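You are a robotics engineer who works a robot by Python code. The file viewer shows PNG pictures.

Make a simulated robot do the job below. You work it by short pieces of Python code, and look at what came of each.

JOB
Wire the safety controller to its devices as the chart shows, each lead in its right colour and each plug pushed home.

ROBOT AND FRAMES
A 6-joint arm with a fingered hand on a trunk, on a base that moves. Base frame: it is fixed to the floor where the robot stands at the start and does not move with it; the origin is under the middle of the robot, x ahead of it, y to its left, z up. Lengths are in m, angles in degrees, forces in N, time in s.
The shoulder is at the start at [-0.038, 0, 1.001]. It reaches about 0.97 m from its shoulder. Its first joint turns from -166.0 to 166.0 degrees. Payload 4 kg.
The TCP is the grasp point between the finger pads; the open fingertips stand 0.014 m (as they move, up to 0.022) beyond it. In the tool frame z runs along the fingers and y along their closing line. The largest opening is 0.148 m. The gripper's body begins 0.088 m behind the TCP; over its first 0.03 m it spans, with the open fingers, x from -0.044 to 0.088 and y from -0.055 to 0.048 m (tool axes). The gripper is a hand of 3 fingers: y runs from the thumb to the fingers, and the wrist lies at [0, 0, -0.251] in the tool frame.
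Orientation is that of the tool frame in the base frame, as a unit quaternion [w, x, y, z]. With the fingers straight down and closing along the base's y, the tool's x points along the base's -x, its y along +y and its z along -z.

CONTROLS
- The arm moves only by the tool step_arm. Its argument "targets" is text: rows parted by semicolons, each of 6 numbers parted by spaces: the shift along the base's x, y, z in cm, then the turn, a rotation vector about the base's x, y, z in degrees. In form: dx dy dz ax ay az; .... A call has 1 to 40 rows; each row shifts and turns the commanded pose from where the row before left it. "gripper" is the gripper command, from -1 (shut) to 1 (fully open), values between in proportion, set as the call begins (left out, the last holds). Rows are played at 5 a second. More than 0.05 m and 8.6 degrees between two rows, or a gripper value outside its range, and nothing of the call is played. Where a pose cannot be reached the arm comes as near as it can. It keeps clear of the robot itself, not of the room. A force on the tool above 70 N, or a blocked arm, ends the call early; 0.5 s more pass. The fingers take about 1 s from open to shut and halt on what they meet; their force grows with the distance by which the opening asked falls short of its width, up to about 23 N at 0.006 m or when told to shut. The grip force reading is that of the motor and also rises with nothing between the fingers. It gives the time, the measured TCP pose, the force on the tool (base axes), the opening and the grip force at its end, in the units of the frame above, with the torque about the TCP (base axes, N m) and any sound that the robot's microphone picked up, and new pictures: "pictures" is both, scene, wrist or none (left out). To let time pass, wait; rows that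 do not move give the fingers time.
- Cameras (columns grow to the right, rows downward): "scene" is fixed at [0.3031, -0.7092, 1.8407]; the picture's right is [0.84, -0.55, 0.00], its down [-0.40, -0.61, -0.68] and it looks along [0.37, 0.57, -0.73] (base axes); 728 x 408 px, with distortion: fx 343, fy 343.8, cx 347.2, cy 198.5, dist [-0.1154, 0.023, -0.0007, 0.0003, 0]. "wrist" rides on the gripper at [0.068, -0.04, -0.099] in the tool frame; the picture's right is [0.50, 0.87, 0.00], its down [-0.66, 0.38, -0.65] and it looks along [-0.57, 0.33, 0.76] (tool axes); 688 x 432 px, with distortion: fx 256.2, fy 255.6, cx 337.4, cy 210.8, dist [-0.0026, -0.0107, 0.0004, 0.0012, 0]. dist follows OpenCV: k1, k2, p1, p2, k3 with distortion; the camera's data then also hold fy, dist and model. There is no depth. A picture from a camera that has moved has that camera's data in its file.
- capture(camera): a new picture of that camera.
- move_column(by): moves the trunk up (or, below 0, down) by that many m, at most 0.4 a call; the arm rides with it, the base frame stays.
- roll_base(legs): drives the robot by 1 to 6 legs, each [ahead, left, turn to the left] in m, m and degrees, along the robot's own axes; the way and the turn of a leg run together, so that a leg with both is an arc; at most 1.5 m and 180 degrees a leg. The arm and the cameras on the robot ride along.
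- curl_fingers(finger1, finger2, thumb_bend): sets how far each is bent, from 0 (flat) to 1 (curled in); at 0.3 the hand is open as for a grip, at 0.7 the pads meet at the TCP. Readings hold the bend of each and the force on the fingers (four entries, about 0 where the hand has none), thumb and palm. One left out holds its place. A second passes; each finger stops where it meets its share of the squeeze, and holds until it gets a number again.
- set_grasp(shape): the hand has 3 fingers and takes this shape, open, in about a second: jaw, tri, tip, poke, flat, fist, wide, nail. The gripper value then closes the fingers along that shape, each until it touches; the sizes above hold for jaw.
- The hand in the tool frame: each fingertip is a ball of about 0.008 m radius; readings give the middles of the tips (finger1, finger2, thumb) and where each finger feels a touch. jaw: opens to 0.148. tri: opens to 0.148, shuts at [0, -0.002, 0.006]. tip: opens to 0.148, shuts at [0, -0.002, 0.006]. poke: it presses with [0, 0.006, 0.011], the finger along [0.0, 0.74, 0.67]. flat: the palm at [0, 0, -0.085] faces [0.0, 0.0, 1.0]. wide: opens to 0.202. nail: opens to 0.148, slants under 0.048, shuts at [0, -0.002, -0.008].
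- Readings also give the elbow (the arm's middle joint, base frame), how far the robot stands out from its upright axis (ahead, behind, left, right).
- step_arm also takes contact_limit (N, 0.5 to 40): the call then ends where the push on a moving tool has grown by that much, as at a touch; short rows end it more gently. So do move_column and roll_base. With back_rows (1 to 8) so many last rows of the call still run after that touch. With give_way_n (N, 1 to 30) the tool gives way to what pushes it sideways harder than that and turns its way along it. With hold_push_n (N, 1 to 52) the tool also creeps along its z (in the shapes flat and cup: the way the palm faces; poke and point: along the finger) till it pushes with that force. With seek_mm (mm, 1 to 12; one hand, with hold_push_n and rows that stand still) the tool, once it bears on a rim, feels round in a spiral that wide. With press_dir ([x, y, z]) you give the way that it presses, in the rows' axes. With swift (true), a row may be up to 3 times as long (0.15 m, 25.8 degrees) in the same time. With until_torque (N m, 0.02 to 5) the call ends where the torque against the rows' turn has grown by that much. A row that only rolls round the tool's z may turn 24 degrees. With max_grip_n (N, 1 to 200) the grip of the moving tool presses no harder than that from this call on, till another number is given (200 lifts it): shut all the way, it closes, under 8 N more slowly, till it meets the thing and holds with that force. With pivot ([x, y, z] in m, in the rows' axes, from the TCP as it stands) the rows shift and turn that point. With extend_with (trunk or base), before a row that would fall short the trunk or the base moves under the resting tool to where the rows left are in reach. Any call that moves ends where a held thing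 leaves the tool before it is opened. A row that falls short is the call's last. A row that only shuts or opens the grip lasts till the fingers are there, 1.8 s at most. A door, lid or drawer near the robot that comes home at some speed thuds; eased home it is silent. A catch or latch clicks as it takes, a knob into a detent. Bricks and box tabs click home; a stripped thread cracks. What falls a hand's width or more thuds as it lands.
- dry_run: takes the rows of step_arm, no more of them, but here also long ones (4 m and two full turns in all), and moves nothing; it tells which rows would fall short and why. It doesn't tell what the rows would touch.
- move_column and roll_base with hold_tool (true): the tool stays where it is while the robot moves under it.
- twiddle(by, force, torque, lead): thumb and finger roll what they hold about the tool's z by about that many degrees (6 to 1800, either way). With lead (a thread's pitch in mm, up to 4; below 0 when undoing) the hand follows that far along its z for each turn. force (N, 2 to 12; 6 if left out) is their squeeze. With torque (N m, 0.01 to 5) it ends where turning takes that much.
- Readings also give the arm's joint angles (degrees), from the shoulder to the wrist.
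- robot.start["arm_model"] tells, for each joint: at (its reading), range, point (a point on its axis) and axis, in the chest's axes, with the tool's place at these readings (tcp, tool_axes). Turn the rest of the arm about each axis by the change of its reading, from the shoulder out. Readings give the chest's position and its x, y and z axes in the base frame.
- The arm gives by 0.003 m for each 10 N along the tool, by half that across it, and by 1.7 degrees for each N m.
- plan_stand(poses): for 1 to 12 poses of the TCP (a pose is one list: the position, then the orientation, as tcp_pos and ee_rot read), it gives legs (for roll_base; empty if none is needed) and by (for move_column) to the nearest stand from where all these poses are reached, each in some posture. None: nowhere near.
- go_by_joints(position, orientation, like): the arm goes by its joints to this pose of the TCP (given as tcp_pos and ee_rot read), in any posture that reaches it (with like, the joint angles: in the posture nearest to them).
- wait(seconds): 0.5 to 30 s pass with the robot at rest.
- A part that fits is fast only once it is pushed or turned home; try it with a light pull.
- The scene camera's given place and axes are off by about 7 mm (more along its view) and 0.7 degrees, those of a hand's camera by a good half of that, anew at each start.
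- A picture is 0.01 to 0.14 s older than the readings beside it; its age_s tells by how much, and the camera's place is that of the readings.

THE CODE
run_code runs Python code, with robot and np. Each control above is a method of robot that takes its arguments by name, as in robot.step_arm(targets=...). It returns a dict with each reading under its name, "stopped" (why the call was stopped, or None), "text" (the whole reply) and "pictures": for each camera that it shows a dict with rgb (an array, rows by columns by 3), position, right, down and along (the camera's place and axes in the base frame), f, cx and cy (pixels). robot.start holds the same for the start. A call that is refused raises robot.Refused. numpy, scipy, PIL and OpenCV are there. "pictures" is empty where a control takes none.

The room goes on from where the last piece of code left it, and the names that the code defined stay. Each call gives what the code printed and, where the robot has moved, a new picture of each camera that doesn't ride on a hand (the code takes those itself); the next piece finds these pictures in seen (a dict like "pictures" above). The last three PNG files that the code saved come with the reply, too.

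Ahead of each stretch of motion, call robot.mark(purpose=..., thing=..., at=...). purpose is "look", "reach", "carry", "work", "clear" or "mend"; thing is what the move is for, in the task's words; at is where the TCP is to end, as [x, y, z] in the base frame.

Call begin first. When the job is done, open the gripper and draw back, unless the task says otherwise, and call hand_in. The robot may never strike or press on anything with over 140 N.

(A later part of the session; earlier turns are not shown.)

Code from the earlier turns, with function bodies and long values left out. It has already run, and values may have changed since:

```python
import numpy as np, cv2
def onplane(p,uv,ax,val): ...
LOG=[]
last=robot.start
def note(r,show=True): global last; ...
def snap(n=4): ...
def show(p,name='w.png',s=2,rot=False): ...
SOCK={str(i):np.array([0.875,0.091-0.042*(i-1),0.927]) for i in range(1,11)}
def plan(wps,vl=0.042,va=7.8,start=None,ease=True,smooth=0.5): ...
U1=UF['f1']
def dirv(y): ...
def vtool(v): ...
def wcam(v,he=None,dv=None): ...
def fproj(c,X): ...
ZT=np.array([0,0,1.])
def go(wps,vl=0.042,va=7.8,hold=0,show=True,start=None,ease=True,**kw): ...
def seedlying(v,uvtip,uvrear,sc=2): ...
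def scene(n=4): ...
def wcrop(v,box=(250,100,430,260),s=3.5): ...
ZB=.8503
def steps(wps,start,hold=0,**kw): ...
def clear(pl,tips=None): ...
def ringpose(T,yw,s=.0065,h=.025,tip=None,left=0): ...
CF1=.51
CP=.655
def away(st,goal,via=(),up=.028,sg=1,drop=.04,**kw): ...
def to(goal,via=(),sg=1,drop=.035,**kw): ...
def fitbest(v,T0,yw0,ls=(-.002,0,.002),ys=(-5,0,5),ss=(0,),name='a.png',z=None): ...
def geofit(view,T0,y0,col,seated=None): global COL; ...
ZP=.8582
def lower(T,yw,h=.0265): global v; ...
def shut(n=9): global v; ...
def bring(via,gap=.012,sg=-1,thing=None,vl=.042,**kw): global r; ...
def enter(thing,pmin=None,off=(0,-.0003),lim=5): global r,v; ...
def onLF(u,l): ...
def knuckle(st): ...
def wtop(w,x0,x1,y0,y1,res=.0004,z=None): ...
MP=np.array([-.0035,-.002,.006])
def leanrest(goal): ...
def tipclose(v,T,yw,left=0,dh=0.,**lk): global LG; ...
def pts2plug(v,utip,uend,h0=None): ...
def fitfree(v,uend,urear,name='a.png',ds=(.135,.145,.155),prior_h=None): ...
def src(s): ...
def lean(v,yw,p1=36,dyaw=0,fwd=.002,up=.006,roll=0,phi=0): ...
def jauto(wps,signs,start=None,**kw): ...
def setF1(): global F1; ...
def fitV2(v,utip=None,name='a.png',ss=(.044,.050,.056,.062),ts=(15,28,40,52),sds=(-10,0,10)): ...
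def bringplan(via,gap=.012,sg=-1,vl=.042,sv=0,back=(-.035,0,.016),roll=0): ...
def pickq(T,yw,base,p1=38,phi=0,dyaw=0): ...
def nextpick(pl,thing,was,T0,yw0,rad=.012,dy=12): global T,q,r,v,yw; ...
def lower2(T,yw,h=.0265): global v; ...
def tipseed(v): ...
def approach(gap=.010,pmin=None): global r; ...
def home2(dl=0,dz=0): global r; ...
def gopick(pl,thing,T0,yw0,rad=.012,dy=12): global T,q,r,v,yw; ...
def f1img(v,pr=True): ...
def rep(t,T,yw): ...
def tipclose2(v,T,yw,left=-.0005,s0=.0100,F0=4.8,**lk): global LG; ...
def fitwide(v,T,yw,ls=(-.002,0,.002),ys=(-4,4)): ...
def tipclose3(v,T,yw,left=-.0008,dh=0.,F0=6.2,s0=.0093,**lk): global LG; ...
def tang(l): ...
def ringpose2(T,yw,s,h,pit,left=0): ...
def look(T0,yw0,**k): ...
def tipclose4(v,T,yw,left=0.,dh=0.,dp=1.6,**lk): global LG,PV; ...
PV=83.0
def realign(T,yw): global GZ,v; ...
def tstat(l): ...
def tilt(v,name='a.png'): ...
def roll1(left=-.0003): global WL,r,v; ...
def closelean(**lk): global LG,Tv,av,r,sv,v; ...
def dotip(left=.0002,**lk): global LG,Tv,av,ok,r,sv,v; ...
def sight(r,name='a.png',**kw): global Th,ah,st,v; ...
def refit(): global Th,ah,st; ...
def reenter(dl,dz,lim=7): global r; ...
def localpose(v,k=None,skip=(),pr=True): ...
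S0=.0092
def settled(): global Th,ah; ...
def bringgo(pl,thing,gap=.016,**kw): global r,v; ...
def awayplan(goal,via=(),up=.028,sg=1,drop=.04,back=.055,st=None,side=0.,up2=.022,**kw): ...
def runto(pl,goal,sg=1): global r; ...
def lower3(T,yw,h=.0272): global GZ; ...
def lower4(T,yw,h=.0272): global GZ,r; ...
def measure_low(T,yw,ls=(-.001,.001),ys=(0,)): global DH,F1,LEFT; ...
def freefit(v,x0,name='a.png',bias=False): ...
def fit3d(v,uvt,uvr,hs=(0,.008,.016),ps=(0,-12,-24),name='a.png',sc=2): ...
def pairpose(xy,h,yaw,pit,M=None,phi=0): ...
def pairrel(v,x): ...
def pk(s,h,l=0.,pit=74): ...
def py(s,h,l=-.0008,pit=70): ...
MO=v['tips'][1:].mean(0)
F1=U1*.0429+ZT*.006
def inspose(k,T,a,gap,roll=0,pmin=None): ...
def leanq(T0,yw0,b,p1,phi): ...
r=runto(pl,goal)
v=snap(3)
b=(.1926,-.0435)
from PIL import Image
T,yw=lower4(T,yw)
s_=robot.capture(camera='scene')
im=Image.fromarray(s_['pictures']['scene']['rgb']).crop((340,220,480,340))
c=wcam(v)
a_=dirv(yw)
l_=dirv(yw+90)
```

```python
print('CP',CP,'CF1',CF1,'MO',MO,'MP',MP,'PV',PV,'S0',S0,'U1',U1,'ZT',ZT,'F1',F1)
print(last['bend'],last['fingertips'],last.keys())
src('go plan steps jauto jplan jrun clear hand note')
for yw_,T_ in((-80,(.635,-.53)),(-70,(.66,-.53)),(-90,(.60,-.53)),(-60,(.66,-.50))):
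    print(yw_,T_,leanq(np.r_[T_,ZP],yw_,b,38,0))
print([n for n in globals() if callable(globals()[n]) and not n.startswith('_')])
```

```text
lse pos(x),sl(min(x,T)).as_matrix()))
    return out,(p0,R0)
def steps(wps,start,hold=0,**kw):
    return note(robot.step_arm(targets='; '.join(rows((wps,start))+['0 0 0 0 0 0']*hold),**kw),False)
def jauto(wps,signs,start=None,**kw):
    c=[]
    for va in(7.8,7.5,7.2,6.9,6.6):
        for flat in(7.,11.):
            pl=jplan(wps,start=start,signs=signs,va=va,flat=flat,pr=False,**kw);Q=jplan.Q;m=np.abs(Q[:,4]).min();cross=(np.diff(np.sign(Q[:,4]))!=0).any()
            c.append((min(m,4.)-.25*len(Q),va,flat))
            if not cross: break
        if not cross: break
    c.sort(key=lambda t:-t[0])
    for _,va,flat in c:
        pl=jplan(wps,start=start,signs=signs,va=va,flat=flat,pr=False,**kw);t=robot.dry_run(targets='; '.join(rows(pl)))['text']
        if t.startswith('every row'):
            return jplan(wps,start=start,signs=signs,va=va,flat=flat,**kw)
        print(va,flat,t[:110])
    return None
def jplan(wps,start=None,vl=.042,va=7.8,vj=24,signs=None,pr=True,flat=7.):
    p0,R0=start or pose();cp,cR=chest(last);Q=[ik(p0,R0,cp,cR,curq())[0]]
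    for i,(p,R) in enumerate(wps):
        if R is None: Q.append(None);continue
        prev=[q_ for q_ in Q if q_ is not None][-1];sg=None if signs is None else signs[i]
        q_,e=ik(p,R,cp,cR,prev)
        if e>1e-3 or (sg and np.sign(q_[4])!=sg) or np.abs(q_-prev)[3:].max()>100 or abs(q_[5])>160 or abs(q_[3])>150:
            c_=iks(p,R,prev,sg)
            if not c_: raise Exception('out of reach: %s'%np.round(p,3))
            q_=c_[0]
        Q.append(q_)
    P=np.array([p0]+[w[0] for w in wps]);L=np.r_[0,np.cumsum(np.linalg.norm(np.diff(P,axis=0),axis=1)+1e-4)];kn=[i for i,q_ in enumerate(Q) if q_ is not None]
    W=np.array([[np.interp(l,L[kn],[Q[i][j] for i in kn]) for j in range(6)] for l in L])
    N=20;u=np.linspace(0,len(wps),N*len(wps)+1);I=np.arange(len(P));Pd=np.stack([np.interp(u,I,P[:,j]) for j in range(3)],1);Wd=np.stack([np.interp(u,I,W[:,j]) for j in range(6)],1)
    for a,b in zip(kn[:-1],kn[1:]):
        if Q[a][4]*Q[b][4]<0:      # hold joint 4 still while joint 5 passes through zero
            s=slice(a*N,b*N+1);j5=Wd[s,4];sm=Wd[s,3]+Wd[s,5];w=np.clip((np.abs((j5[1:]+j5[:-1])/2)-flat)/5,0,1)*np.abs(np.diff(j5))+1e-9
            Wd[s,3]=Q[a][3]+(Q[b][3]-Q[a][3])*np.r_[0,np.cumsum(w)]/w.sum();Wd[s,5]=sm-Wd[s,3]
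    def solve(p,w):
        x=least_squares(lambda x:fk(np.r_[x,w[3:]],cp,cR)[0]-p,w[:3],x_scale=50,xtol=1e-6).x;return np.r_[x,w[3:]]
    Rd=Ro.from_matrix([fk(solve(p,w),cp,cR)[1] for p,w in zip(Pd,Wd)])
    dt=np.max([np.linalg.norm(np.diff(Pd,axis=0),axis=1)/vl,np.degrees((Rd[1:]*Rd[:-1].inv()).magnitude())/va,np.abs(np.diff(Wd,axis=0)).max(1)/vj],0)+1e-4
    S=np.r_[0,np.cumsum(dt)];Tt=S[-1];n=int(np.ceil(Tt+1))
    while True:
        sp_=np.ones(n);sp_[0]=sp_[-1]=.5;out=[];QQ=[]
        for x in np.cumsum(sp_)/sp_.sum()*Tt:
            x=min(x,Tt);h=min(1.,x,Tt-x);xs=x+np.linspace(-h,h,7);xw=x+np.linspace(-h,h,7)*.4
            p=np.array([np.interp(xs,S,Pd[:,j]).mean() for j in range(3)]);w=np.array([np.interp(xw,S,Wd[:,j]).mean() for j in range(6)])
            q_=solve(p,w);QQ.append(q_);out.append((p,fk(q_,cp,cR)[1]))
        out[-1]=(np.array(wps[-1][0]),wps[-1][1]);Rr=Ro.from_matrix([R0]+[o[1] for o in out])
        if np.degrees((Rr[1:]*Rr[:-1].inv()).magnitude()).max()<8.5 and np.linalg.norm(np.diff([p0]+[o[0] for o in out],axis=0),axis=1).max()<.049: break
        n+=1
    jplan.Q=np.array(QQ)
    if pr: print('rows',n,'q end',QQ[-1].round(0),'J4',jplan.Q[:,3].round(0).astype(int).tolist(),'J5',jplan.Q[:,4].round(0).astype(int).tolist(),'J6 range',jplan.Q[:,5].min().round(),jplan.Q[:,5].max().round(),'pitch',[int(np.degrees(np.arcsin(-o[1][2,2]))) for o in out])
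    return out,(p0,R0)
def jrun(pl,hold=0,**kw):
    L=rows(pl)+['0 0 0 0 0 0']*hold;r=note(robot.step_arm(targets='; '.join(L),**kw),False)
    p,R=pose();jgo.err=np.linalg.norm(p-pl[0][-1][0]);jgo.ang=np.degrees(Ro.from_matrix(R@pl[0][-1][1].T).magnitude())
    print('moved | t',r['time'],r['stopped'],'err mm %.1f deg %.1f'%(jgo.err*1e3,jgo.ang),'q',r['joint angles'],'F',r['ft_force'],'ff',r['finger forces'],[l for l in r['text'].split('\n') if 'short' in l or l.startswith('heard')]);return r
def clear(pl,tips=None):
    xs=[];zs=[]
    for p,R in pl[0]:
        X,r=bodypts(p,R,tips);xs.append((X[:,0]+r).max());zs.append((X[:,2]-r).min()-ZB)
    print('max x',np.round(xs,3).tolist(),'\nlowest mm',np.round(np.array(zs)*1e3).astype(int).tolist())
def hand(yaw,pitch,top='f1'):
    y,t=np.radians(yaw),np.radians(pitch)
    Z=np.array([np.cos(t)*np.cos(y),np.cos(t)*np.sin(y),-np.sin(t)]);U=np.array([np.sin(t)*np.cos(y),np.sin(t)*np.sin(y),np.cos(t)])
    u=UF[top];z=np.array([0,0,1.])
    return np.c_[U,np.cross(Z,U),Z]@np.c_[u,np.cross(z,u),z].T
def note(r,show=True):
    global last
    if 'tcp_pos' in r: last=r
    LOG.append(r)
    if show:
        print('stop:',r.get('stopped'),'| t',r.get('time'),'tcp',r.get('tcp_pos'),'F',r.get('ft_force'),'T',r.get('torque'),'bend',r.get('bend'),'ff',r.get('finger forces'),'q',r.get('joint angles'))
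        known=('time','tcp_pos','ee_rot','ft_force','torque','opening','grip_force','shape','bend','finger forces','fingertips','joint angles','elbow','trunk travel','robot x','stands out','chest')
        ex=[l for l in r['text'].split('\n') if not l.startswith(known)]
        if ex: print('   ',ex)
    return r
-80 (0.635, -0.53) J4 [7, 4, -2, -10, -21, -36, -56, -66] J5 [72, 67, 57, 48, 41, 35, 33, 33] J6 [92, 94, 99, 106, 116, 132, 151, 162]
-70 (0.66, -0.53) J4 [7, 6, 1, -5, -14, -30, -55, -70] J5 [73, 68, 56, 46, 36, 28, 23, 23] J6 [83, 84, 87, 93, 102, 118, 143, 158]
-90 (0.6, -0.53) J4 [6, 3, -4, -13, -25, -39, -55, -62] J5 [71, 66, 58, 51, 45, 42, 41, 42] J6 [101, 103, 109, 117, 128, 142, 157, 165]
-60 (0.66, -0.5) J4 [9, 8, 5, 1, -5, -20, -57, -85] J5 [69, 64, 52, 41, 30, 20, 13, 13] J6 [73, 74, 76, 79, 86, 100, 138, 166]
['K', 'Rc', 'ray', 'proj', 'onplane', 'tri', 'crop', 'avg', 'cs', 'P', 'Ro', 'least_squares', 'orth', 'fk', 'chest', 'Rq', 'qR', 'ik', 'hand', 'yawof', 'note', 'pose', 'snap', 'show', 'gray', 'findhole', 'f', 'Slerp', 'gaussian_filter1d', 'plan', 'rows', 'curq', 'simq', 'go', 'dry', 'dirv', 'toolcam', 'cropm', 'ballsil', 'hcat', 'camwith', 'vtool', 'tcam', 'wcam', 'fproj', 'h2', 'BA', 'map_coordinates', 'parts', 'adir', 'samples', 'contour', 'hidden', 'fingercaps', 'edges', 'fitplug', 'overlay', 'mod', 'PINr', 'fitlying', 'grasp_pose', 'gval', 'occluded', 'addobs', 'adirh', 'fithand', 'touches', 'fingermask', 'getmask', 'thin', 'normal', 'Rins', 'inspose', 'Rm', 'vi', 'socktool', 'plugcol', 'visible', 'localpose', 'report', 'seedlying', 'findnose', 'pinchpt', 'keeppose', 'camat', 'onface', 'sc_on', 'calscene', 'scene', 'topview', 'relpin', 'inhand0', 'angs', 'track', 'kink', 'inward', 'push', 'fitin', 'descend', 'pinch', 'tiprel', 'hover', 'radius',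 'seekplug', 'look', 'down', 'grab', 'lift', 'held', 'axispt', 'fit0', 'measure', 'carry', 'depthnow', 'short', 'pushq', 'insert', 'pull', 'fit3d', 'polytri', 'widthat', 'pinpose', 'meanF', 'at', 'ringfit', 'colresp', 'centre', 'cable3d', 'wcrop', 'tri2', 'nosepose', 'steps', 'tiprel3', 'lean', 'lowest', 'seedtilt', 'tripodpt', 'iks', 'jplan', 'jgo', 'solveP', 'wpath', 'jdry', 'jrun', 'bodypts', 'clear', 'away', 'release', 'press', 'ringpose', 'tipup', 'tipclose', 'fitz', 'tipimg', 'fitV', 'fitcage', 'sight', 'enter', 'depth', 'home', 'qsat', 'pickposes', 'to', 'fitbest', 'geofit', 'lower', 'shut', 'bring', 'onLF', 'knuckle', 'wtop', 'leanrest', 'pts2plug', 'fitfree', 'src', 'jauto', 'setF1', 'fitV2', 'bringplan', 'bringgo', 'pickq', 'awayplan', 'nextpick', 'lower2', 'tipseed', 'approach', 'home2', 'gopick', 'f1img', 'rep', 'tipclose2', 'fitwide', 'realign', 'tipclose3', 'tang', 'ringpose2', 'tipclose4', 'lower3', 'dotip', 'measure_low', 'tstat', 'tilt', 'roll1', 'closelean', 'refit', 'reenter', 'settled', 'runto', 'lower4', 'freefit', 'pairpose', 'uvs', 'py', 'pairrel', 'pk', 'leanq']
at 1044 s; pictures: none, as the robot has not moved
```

```python
print('CP',CP,'CF1',CF1,'MO',MO,'MP',MP,'PV',PV,'S0',S0,'U1',U1,'ZT',ZT,'F1',F1)
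print(last['bend'],last['fingertips'])
seenb={}
for r_ in LOG[-600:]:
    if 'bend' in r_ and 'fingertips' in r_: seenb[tuple(np.round(r_['bend'],2))]=r_['fingertips']
for k_ in sorted(seenb): print(np.array(k_),seenb[k_])
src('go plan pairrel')
```

```text
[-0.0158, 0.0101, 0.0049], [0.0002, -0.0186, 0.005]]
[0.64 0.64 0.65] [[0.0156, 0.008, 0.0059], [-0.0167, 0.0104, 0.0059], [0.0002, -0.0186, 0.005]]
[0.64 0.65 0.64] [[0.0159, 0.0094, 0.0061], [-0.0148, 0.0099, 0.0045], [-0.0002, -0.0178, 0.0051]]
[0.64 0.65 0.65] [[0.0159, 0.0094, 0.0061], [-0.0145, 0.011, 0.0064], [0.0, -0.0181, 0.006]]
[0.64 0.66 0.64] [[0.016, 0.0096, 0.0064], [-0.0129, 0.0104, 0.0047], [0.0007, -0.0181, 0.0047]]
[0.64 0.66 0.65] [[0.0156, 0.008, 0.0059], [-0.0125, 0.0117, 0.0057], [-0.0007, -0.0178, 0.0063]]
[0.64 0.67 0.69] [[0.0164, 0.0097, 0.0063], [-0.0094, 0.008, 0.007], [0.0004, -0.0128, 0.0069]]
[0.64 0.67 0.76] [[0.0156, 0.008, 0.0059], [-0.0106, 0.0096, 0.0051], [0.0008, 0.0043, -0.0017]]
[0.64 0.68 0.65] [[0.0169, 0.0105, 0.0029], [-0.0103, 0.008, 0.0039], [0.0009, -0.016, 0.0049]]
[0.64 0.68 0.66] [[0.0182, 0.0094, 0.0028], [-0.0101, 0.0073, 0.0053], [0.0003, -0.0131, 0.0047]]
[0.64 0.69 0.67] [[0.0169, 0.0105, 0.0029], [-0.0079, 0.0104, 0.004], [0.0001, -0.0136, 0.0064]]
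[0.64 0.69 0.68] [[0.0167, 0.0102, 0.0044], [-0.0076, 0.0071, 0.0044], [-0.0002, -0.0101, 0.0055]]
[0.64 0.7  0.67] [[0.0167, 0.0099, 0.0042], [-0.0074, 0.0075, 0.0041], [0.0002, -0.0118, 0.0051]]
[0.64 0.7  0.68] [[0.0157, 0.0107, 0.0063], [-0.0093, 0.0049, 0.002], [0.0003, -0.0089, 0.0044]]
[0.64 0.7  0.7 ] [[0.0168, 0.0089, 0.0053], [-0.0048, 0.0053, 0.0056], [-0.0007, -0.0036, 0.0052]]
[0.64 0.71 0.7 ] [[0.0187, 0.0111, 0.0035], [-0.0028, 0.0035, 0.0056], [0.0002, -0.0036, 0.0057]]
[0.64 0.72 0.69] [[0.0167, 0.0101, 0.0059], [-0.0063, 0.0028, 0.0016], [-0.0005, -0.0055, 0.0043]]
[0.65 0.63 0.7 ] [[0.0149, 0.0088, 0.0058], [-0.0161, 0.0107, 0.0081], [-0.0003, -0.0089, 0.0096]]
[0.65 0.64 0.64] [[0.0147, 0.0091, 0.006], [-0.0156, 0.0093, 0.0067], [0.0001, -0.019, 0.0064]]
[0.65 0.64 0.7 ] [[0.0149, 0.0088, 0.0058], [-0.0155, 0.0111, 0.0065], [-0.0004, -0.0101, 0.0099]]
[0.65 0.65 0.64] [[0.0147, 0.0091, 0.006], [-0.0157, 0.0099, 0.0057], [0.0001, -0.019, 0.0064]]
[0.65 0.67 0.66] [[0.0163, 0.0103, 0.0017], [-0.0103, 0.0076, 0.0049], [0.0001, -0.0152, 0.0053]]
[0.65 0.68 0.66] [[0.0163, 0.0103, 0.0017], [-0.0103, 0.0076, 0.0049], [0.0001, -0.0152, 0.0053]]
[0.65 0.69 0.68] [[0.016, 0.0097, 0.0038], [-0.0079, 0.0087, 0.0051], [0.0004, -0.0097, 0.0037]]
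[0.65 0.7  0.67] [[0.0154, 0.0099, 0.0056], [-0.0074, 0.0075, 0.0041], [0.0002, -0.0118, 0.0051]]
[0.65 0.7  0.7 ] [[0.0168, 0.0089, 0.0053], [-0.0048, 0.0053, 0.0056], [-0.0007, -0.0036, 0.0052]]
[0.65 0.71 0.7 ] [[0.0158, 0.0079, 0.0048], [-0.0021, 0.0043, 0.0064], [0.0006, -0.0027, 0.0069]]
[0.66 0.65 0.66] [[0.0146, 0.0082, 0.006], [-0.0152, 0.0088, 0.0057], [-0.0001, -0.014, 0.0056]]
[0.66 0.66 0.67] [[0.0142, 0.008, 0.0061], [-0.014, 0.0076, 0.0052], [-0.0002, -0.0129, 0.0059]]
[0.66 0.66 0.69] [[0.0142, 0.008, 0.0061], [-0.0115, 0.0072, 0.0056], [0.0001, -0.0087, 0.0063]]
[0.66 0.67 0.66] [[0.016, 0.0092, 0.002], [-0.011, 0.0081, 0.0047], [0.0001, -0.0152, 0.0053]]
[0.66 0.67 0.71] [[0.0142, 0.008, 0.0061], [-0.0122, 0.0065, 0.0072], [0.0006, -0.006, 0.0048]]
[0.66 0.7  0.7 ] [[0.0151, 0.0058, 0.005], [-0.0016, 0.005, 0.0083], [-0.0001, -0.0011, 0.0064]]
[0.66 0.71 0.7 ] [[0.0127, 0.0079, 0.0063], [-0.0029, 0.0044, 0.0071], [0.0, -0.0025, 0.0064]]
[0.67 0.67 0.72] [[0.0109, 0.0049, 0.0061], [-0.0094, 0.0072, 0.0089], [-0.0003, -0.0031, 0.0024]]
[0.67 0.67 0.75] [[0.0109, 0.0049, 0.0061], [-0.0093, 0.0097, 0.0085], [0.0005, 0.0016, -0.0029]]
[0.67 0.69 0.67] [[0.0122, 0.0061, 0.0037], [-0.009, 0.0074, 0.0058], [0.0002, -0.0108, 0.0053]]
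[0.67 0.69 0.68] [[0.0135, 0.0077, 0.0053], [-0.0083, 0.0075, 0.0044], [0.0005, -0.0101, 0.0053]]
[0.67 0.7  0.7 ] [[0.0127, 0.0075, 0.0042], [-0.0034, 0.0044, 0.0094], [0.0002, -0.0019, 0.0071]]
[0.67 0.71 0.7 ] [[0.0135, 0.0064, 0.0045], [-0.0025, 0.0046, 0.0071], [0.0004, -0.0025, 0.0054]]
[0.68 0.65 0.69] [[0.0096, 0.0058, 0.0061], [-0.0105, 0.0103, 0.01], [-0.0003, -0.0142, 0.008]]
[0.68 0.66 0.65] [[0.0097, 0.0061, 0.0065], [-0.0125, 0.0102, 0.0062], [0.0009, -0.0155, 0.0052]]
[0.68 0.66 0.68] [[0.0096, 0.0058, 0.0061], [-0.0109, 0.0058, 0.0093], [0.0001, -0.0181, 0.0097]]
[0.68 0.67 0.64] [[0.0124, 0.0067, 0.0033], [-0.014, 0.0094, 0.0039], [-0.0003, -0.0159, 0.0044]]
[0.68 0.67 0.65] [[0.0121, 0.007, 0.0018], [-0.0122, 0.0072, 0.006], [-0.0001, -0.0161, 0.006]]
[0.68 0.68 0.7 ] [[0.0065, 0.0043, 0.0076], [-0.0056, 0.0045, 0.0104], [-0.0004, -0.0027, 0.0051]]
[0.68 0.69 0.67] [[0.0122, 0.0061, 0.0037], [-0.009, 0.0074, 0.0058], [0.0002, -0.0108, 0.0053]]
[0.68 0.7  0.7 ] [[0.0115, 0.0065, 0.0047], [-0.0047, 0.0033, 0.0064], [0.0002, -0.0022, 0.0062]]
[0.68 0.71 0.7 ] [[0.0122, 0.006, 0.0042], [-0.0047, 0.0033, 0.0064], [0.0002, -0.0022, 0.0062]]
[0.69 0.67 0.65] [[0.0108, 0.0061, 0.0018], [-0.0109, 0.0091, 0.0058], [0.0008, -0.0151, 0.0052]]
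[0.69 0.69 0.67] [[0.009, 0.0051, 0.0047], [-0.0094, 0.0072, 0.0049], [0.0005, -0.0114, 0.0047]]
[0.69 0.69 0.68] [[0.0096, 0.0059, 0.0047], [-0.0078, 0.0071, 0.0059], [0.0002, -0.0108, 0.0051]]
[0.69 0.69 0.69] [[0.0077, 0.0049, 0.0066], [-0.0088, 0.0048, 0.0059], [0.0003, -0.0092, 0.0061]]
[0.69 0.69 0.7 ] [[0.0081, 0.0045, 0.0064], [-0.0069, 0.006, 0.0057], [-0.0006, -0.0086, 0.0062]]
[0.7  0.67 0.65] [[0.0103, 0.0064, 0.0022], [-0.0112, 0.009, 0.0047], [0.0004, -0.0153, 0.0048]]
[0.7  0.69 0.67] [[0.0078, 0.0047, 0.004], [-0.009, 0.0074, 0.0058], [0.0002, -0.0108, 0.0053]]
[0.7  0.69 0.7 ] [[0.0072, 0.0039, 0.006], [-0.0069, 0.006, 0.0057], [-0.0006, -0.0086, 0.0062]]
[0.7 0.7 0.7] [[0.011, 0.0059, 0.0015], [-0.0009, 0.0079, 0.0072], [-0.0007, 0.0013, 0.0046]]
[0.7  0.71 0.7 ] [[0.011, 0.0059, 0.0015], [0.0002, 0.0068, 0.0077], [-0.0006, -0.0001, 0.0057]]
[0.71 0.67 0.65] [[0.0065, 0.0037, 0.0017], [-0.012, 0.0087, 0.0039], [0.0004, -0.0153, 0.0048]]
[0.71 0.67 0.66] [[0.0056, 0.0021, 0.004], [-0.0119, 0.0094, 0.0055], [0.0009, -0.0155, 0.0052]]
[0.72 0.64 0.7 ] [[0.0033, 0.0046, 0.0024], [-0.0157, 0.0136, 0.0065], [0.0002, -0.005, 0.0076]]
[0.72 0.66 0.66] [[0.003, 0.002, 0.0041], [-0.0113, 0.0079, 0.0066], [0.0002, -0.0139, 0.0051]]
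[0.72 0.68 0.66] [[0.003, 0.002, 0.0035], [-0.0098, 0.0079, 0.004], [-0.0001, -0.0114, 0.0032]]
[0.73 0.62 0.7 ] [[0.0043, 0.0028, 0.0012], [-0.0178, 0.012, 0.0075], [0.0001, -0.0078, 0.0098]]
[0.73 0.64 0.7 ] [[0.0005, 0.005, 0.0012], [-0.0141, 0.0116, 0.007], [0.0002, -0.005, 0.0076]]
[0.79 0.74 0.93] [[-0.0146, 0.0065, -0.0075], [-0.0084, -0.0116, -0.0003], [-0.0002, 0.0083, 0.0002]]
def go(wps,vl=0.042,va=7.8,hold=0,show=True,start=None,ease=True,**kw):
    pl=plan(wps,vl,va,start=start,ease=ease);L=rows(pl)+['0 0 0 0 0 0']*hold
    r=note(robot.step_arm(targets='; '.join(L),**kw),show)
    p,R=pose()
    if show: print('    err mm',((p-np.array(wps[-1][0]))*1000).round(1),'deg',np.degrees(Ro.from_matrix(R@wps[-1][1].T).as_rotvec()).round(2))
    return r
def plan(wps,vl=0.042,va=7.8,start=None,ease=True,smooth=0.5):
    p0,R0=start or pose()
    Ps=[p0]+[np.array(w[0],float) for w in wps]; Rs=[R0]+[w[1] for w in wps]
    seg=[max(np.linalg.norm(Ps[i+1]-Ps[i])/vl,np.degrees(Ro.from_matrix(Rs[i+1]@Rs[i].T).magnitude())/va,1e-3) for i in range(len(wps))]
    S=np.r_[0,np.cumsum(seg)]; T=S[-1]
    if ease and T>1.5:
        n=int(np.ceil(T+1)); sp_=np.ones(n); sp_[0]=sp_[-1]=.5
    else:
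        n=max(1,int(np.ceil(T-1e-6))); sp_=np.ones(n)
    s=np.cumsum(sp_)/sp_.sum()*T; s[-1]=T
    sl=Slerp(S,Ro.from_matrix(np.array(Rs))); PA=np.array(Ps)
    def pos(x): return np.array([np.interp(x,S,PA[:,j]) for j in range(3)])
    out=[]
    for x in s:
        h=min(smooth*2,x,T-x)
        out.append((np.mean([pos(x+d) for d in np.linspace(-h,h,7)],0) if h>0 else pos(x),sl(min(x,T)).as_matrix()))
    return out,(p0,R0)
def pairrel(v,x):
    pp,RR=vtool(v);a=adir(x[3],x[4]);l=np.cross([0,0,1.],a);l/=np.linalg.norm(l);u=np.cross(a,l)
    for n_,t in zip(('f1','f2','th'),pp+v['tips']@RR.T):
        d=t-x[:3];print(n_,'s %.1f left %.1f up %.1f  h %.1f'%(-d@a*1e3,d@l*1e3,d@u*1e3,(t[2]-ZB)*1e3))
at 1044 s; pictures: none, as the robot has not moved
```

```python
print('CP',CP,'CF1',CF1,'MO',MO,'MP',MP,'PV',PV,'S0',S0,'U1',U1,'ZT',ZT,'F1',F1)
print(last['bend'],last['fingertips'])
for k_ in sorted(seenb):
    if k_[1]<.63 and abs(k_[1]-k_[2])<.015: print(np.array(k_),seenb[k_])
```

```text
CP 0.655 CF1 0.51 MO [-0.0067  -0.00415  0.00595] MP [-0.0035 -0.002   0.006 ] PV 83.0 S0 0.0092 U1 [0.866025 0.5      0.      ] ZT [0. 0. 1.] F1 [0.03715247 0.02145    0.006     ]
[0.51, 0.65, 0.64] [[0.037, 0.0209, 0.0064], [-0.0147, 0.009, 0.0063], [0.0003, -0.0168, 0.0065]]
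[0.3 0.3 0.3] [[0.0703, 0.0413, 0.0064], [-0.0712, 0.0411, 0.006], [-0.0003, -0.081, 0.0065]]
[0.51 0.61 0.62] [[0.0385, 0.0223, 0.0065], [-0.0226, 0.0116, 0.005], [-0.0005, -0.0229, 0.0059]]
[0.58 0.58 0.58] [[0.026, 0.0157, 0.0062], [-0.0253, 0.0146, 0.0061], [0.0005, -0.0302, 0.0059]]
[0.6  0.59 0.59] [[0.0244, 0.0138, 0.0052], [-0.0232, 0.014, 0.0051], [-0.0004, -0.0285, 0.0056]]
[0.62 0.62 0.61] [[0.0203, 0.0119, 0.0042], [-0.0205, 0.012, 0.0058], [0.0003, -0.0238, 0.0062]]
[0.62 0.62 0.62] [[0.0197, 0.0112, 0.0057], [-0.0184, 0.0121, 0.0063], [0.0009, -0.0211, 0.0052]]
[0.62 0.62 0.63] [[0.0189, 0.0105, 0.0058], [-0.02, 0.0102, 0.0059], [0.0003, -0.0221, 0.0055]]
[0.63 0.62 0.62] [[0.0188, 0.011, 0.0061], [-0.0189, 0.0108, 0.0058], [0.0, -0.0226, 0.0059]]
[0.63 0.62 0.63] [[0.0178, 0.011, 0.0061], [-0.0191, 0.0108, 0.0073], [-0.0002, -0.0248, 0.0084]]
at 1044 s; pictures: none, as the robot has not moved
```

```python
M62=np.array([-.0097,-.0056,.0059])
Tt=np.array([.7752,-.4566,ZP]);yk=-56.4
g1=pairpose(Tt-dirv(yk)*.016,.0225,yk,76,M=M62)
gm=pairpose(Tt-dirv(yk)*.050,.029,yk,81,M=M62)
robot.mark(purpose='reach',thing='black lead',at=list(map(float,g1[0])))
r=go([gm,g1],vl=.02,va=5,start=vtool(v),show=False)
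r=note(robot.curl_fingers(finger1=CF1,finger2=.62,thumb_bend=.62),False);print(r['bend'],r['fingertips'],r['finger forces'])
v=snap(3);show(v,'b.png');pairrel(v,np.r_[Tt,yk,0])
```

```text
[0.51, 0.62, 0.62] [[0.037, 0.0209, 0.0064], [-0.0203, 0.0115, 0.006], [-0.0001, -0.0225, 0.0057]] [0.1, 0.1, 0.0, 0.1, 0.0, 0.0]
f1 s -14.8 left -34.6 up 26.6  h 34.5
f2 s 26.1 left 4.6 up 13.8  h 21.7
th s -10.0 left 20.9 up 14.1  h 22.0
at 1047 s; pictures: scene, b.png
```

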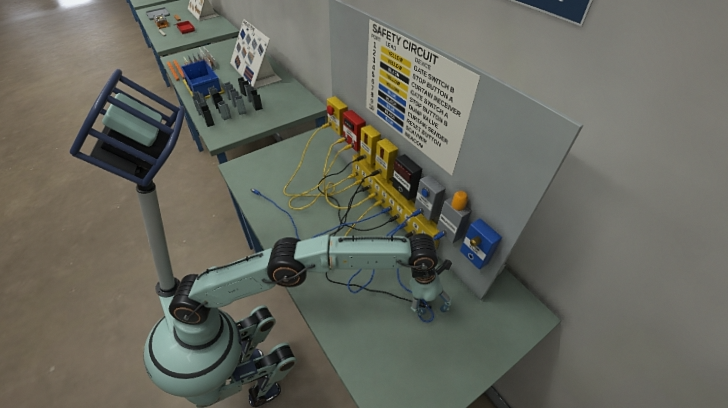

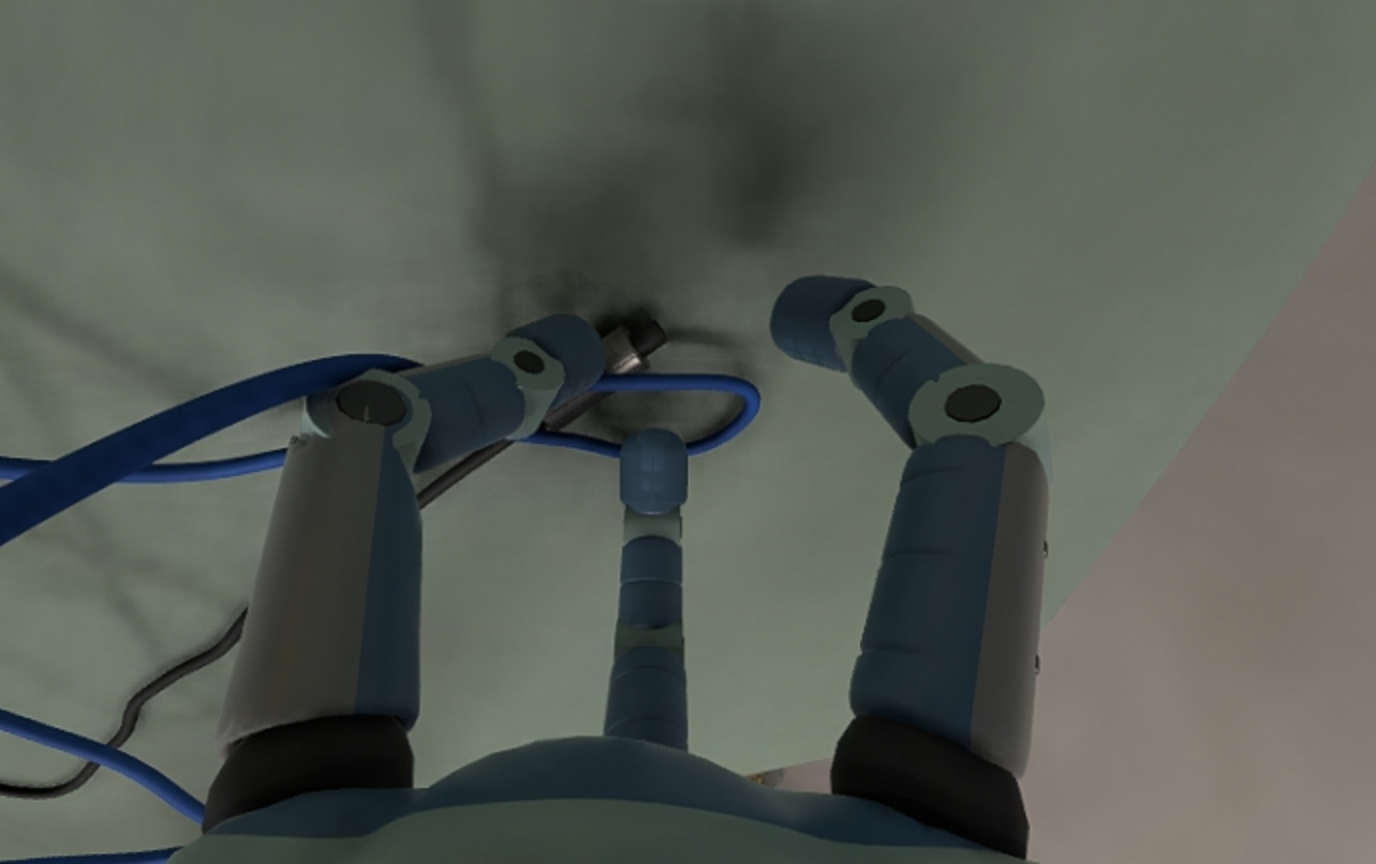

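```python
g2=pairpose((.748,-.487),.062,yk,78,M=M62)
gm=pairpose((.760,-.455),.055,yk,77,M=M62)
pl=plan([gm,g2],vl=.022,va=5,start=vtool(v));clear(pl)
robot.mark(purpose='mend',thing='blue lead hooked on the thumb',at=list(map(float,g2[0])))
r=steps(pl[0],pl[1],hold=2);print(r['stopped'],r['ft_force'],r['finger forces'])
v=snap(3);show(v,'b.png')
s_=robot.capture(camera='scene');im=Image.fromarray(s_['pictures']['scene']['rgb']).crop((340,220,480,340));im.resize((980,840),Image.LANCZOS).save('c.png')
```

```text
max x [0.866, 0.863, 0.86, 0.855, 0.852] 
lowest mm [20, 34, 44, 50, 51]
None [-0.2, -0.9, -0.6] [0.0, 0.0, 0.0, 0.1, 0.0, 0.0]
at 1049 s; pictures: scene, b.png, c.png
```

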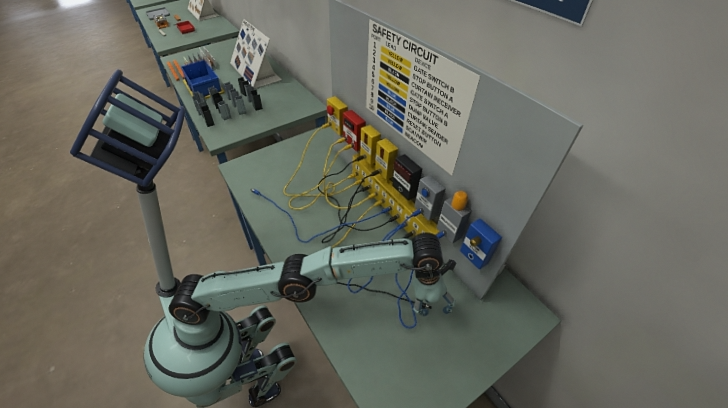

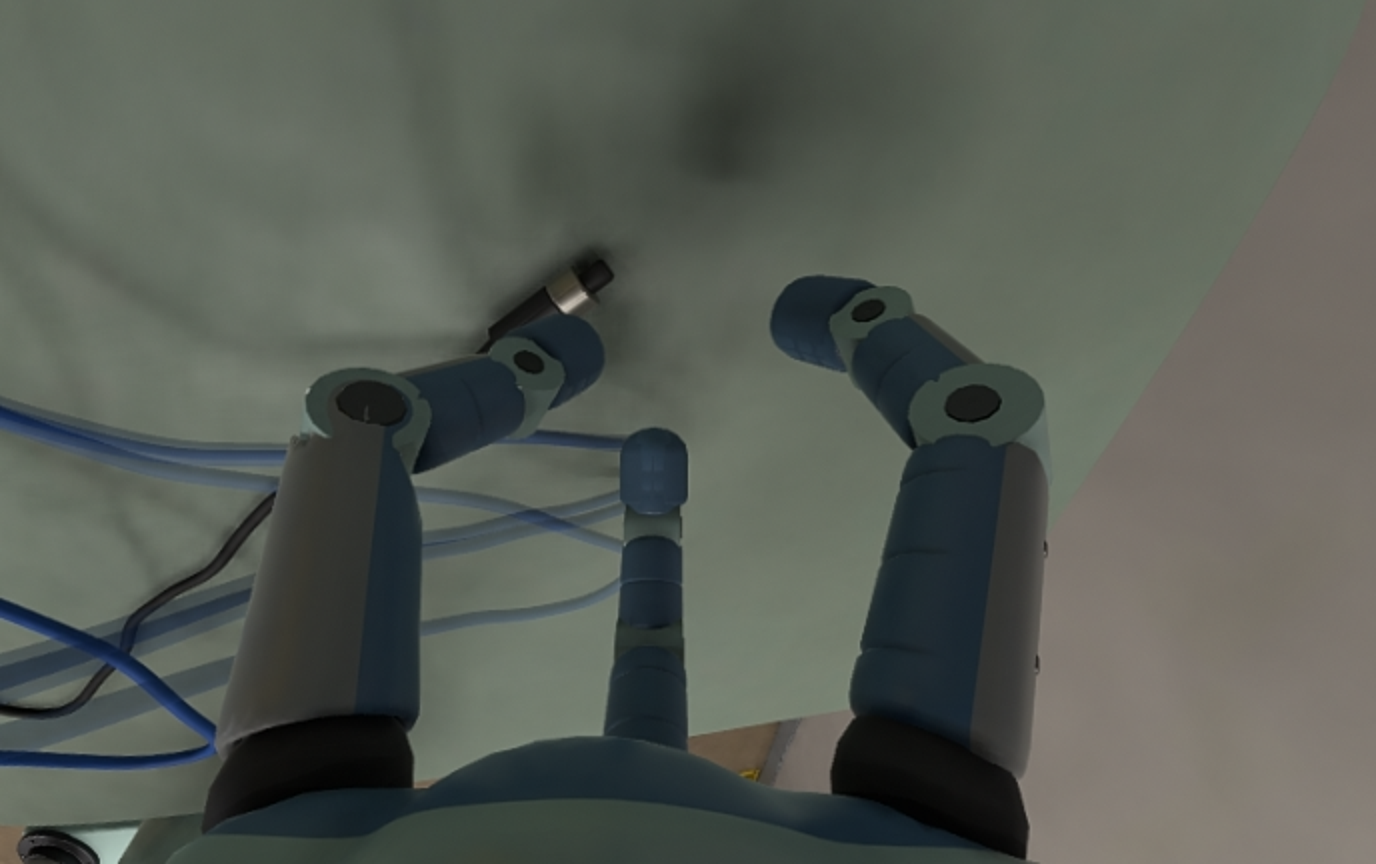

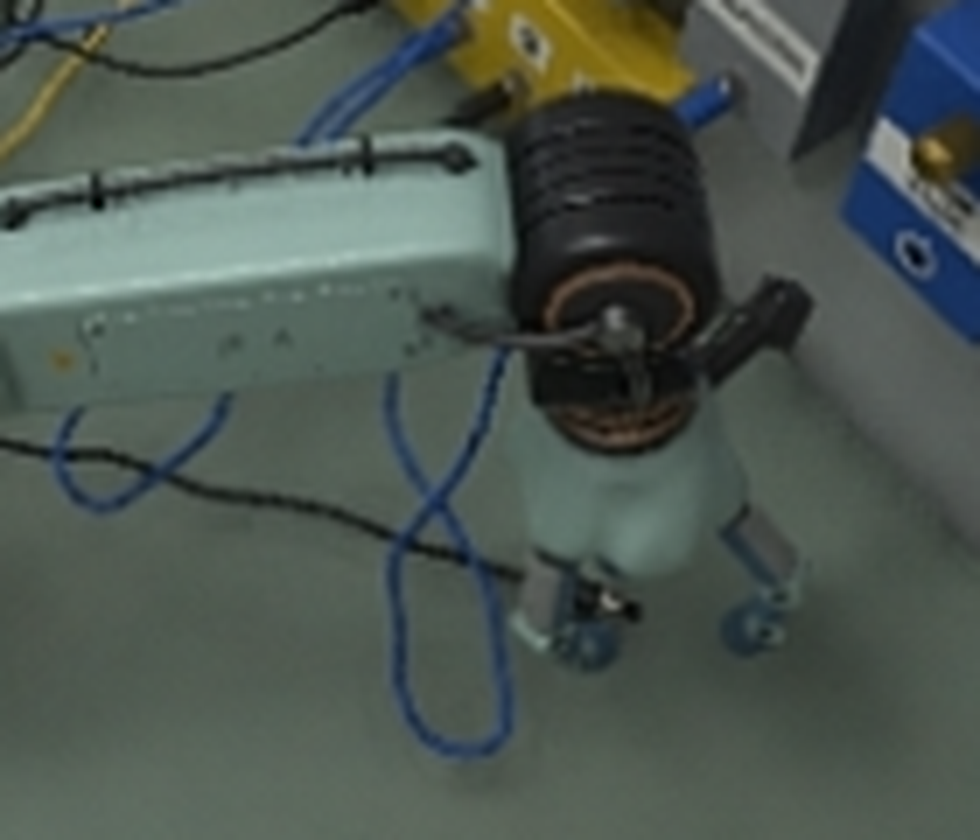

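```python
import time;time.sleep(1.5)
v=snap(3);show(v,'b.png')
q=scene(3);im=Image.fromarray(q['rgb'].astype(np.uint8)).crop((340,220,480,340));im.resize((980,840),Image.LANCZOS).save('c.png')
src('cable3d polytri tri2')
```

```text
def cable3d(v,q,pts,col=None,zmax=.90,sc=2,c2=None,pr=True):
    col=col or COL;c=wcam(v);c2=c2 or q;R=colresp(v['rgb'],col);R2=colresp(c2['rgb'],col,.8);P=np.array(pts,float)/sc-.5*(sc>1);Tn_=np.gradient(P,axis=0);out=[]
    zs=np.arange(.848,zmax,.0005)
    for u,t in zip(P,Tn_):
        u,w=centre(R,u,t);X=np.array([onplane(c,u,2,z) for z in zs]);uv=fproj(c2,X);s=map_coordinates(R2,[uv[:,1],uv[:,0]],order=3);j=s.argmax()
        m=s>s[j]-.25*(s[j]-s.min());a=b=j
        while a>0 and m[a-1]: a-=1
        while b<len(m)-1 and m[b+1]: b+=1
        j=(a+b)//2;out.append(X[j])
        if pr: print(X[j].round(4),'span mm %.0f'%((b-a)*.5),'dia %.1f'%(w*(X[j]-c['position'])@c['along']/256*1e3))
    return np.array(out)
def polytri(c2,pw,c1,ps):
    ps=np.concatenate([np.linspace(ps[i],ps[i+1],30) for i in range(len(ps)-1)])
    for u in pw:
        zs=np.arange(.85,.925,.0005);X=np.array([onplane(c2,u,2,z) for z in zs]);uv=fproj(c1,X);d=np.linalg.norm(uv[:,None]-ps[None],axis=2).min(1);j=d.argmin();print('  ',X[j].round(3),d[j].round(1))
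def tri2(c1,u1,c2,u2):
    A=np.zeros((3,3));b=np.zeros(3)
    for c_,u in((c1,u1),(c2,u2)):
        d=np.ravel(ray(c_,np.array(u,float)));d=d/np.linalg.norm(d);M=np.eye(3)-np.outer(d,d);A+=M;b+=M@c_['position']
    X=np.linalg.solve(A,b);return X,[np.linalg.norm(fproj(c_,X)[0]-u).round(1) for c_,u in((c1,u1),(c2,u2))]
at 1050 s; pictures: b.png, c.png
```

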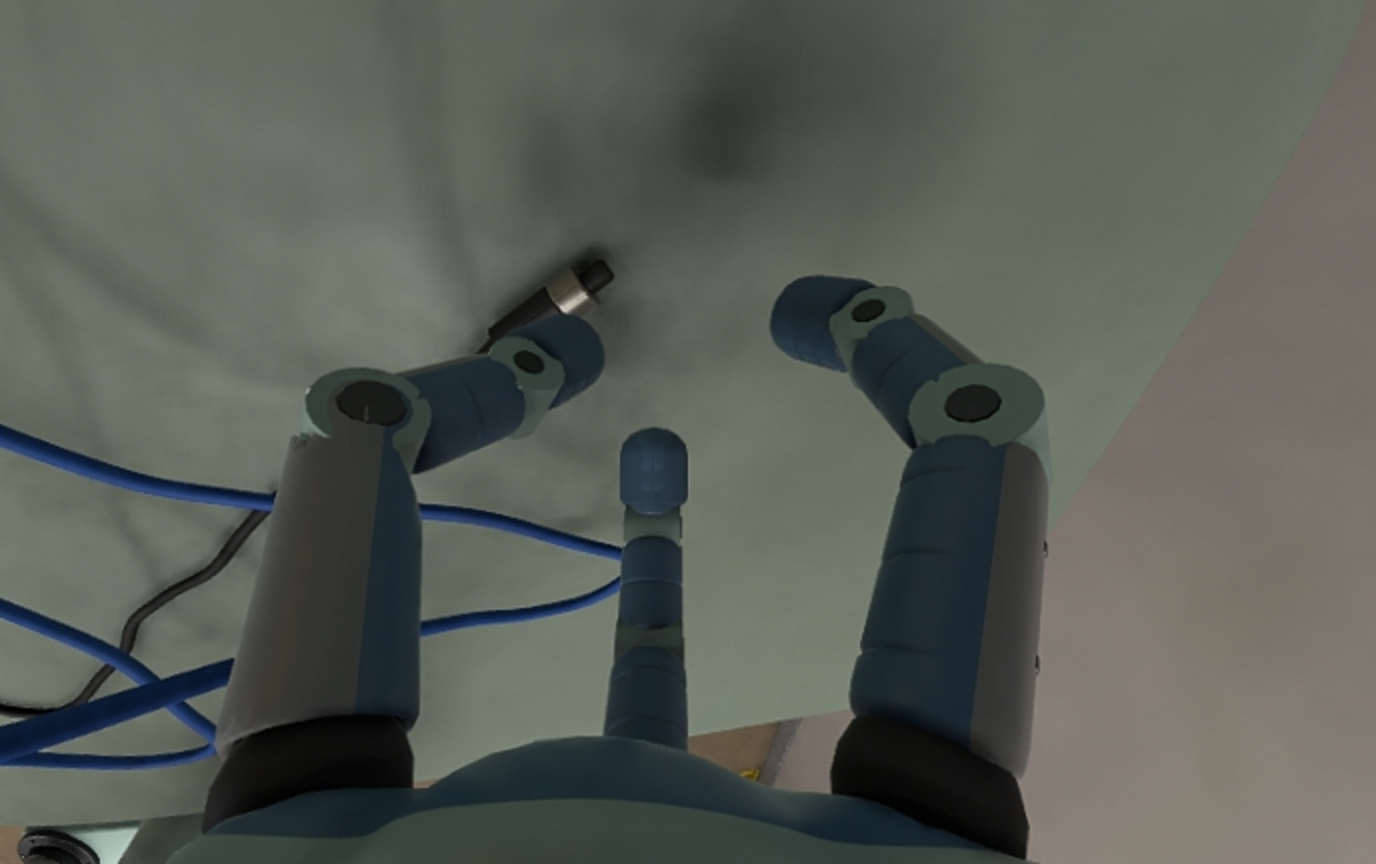

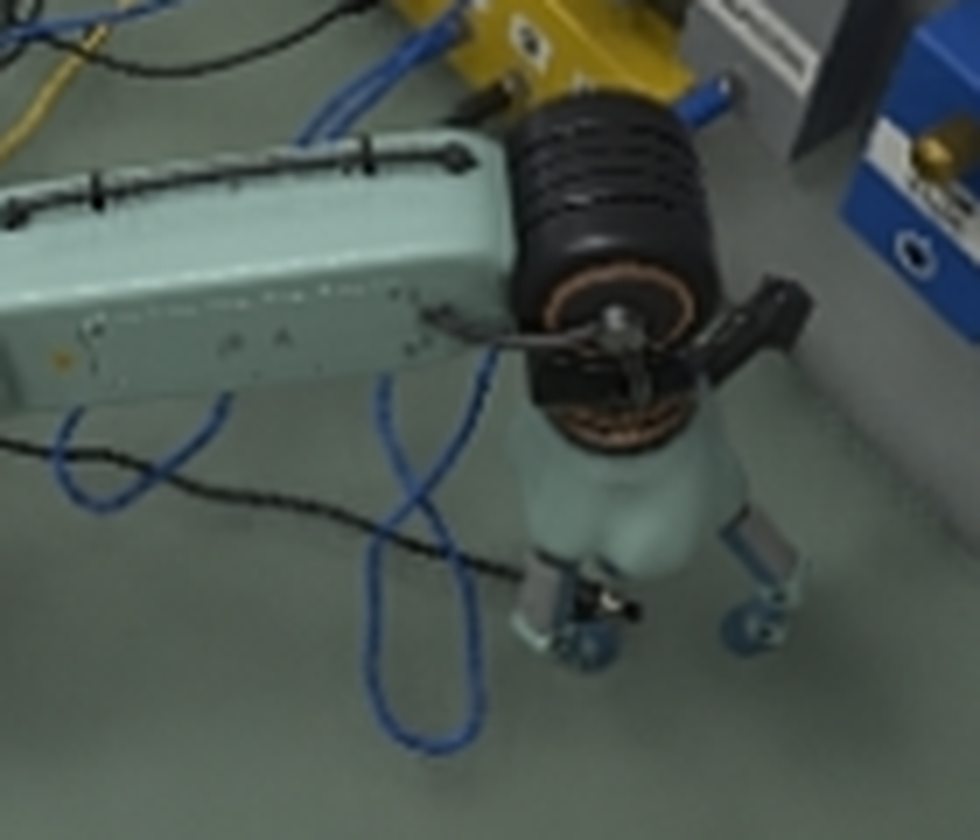

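```python
c=wcam(v)
def legtri(pw,ps):
    ps=np.array(ps,float)/7+[340,220]-.43;ps=np.concatenate([np.linspace(ps[i],ps[i+1],30) for i in range(len(ps)-1)])
    for u in pw:
        zs=np.arange(.85,1.03,.001);X=np.array([onplane(c,np.array(u)/2-.25,2,z) for z in zs]);uv=fproj(q,X);d=np.linalg.norm(uv[:,None]-ps[None],axis=2).min(1);j=d.argmin();P_=X[j]
        print('  ',P_.round(3),'h %.0f'%((P_[2]-ZB)*1e3),'s %.0f l %.0f'%(-(P_-Tt)@dirv(yk)*1e3,(P_-Tt)@dirv(yk+90)*1e3),d[j].round(1))
legtri([(5,432),(130,482),(270,503),(430,510),(500,522),(615,552)],[(385,375),(385,430),(410,485),(450,540),(472,620),(480,700),(465,740),(440,750)])
print()
legtri([(615,587),(540,608),(430,628),(225,675),(100,708),(5,745)],[(495,350),(470,430),(420,495),(380,540),(372,620),(375,700),(400,742),(440,750)])
T,yw=fitwide(v,Tt,yk)
```

```text
[ 0.754 -0.308  0.892] h 42 s 136 l 65 2.6
   [ 0.737 -0.329  0.893] h 43 s 127 l 39 0.1
   [ 0.725 -0.358  0.891] h 41 s 110 l 12 0.2
   [ 0.718 -0.4    0.892] h 42 s 79 l -17 0.2
   [ 0.709 -0.42   0.891] h 41 s 68 l -35 0.1
   [ 0.686 -0.457  0.889] h 39 s 49 l -74 0.2

   [ 0.654 -0.458  0.879] h 29 s 66 l -102 0.2
   [ 0.654 -0.427  0.885] h 35 s 91 l -85 0.1
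   [ 0.679 -0.395  0.906] h 56 s 105 l -46 0.2
   [ 0.738 -0.38   0.954] h 104 s 85 l 11 0.3
   [ 0.749 -0.371  0.965] h 115 s 86 l 25 0.1
   [ 0.756 -0.367  0.974] h 124 s 85 l 34 0.2
plug tip [ 0.7816 -0.458 ] yaw -53.0 46 45 sc [42, 42, 24, 22, 17, 16]
plug tip [ 0.7816 -0.458 ] yaw -53.0 47 45 sc [43, 42, 42, 42, 42]
at 1050 s; pictures: a.png
```

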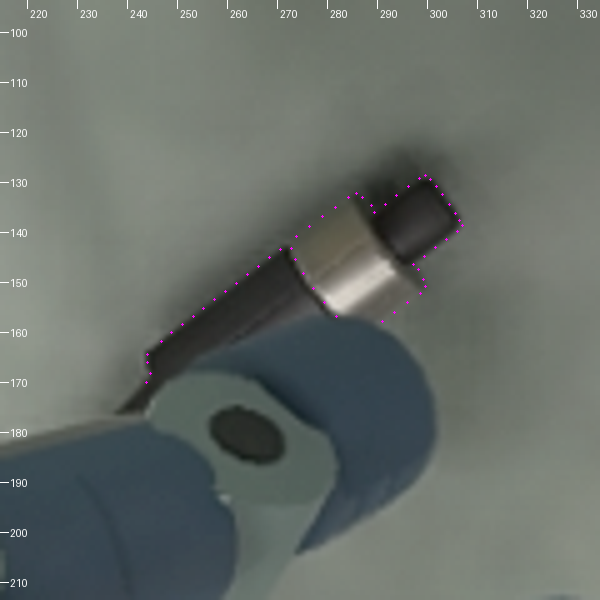

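```python
g=ringpose(T,yw,s=S0+.0003,h=.0272);GZ=g[0][2]
ga=ringpose(T,yw,s=-.040,h=.043,left=-.010);gb=ringpose(T,yw,s=-.022,h=.032);gc=ringpose(T,yw,s=S0,h=.0305)
pl=plan([ga,gb,gc],vl=.02,va=5,start=vtool(v));pl=(pl[0]+[g],pl[1]);clear(pl)
robot.mark(purpose='reach',thing='black lead',at=list(map(float,g[0])))
r=note(robot.curl_fingers(finger1=CF1,finger2=CP,thumb_bend=CP),False)
r=steps(pl[0],pl[1],hold=2);print(r['stopped'],r['ft_force'],r['finger forces'])
T,yw=measure_low(T,yw,ls=(-.002,0,.002),ys=(-3,3));show(v,'b.png')
q=scene(2);im=Image.fromarray(q['rgb'].astype(np.uint8)).crop((340,220,480,340));im.resize((980,840),Image.LANCZOS).save('c.png')
```

```text
max x [0.863, 0.871, 0.872, 0.866, 0.858, 0.853, 0.853] 
lowest mm [34, 27, 20, 16, 14, 13, 10]
None [-0.1, 0.1, 0.4] [0.0, 0.0, 0.1, 0.0, 0.0, 0.1]
plug tip [ 0.7827 -0.4581] yaw -52.8 50 50 sc [45, 45, 45, 45, 45, 45]
plug tip [ 0.7827 -0.4581] yaw -52.9 51 49 sc [45, 45, 45, 45, 45]
f1 s -36.0 left -22.2 up 51.6
f2 s 15.8 left -35.0 up 40.9
th s 12.6 left -5.2 up 40.7
tip [ 0.7834 -0.4581  0.86  ] yaw -52.9 pitch -0.0 49 49 bias [-0.22]
f1 from picture r 44.7 left 1.8 (reading 42.5 0.4) score 4.9
z offset 28.4 fitz 1.8 -> dh 1.2 F1 42.9
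-> DH 0.6 LEFT -0.0
at 1051 s; pictures: scene, a.png, b.png, c.png
```

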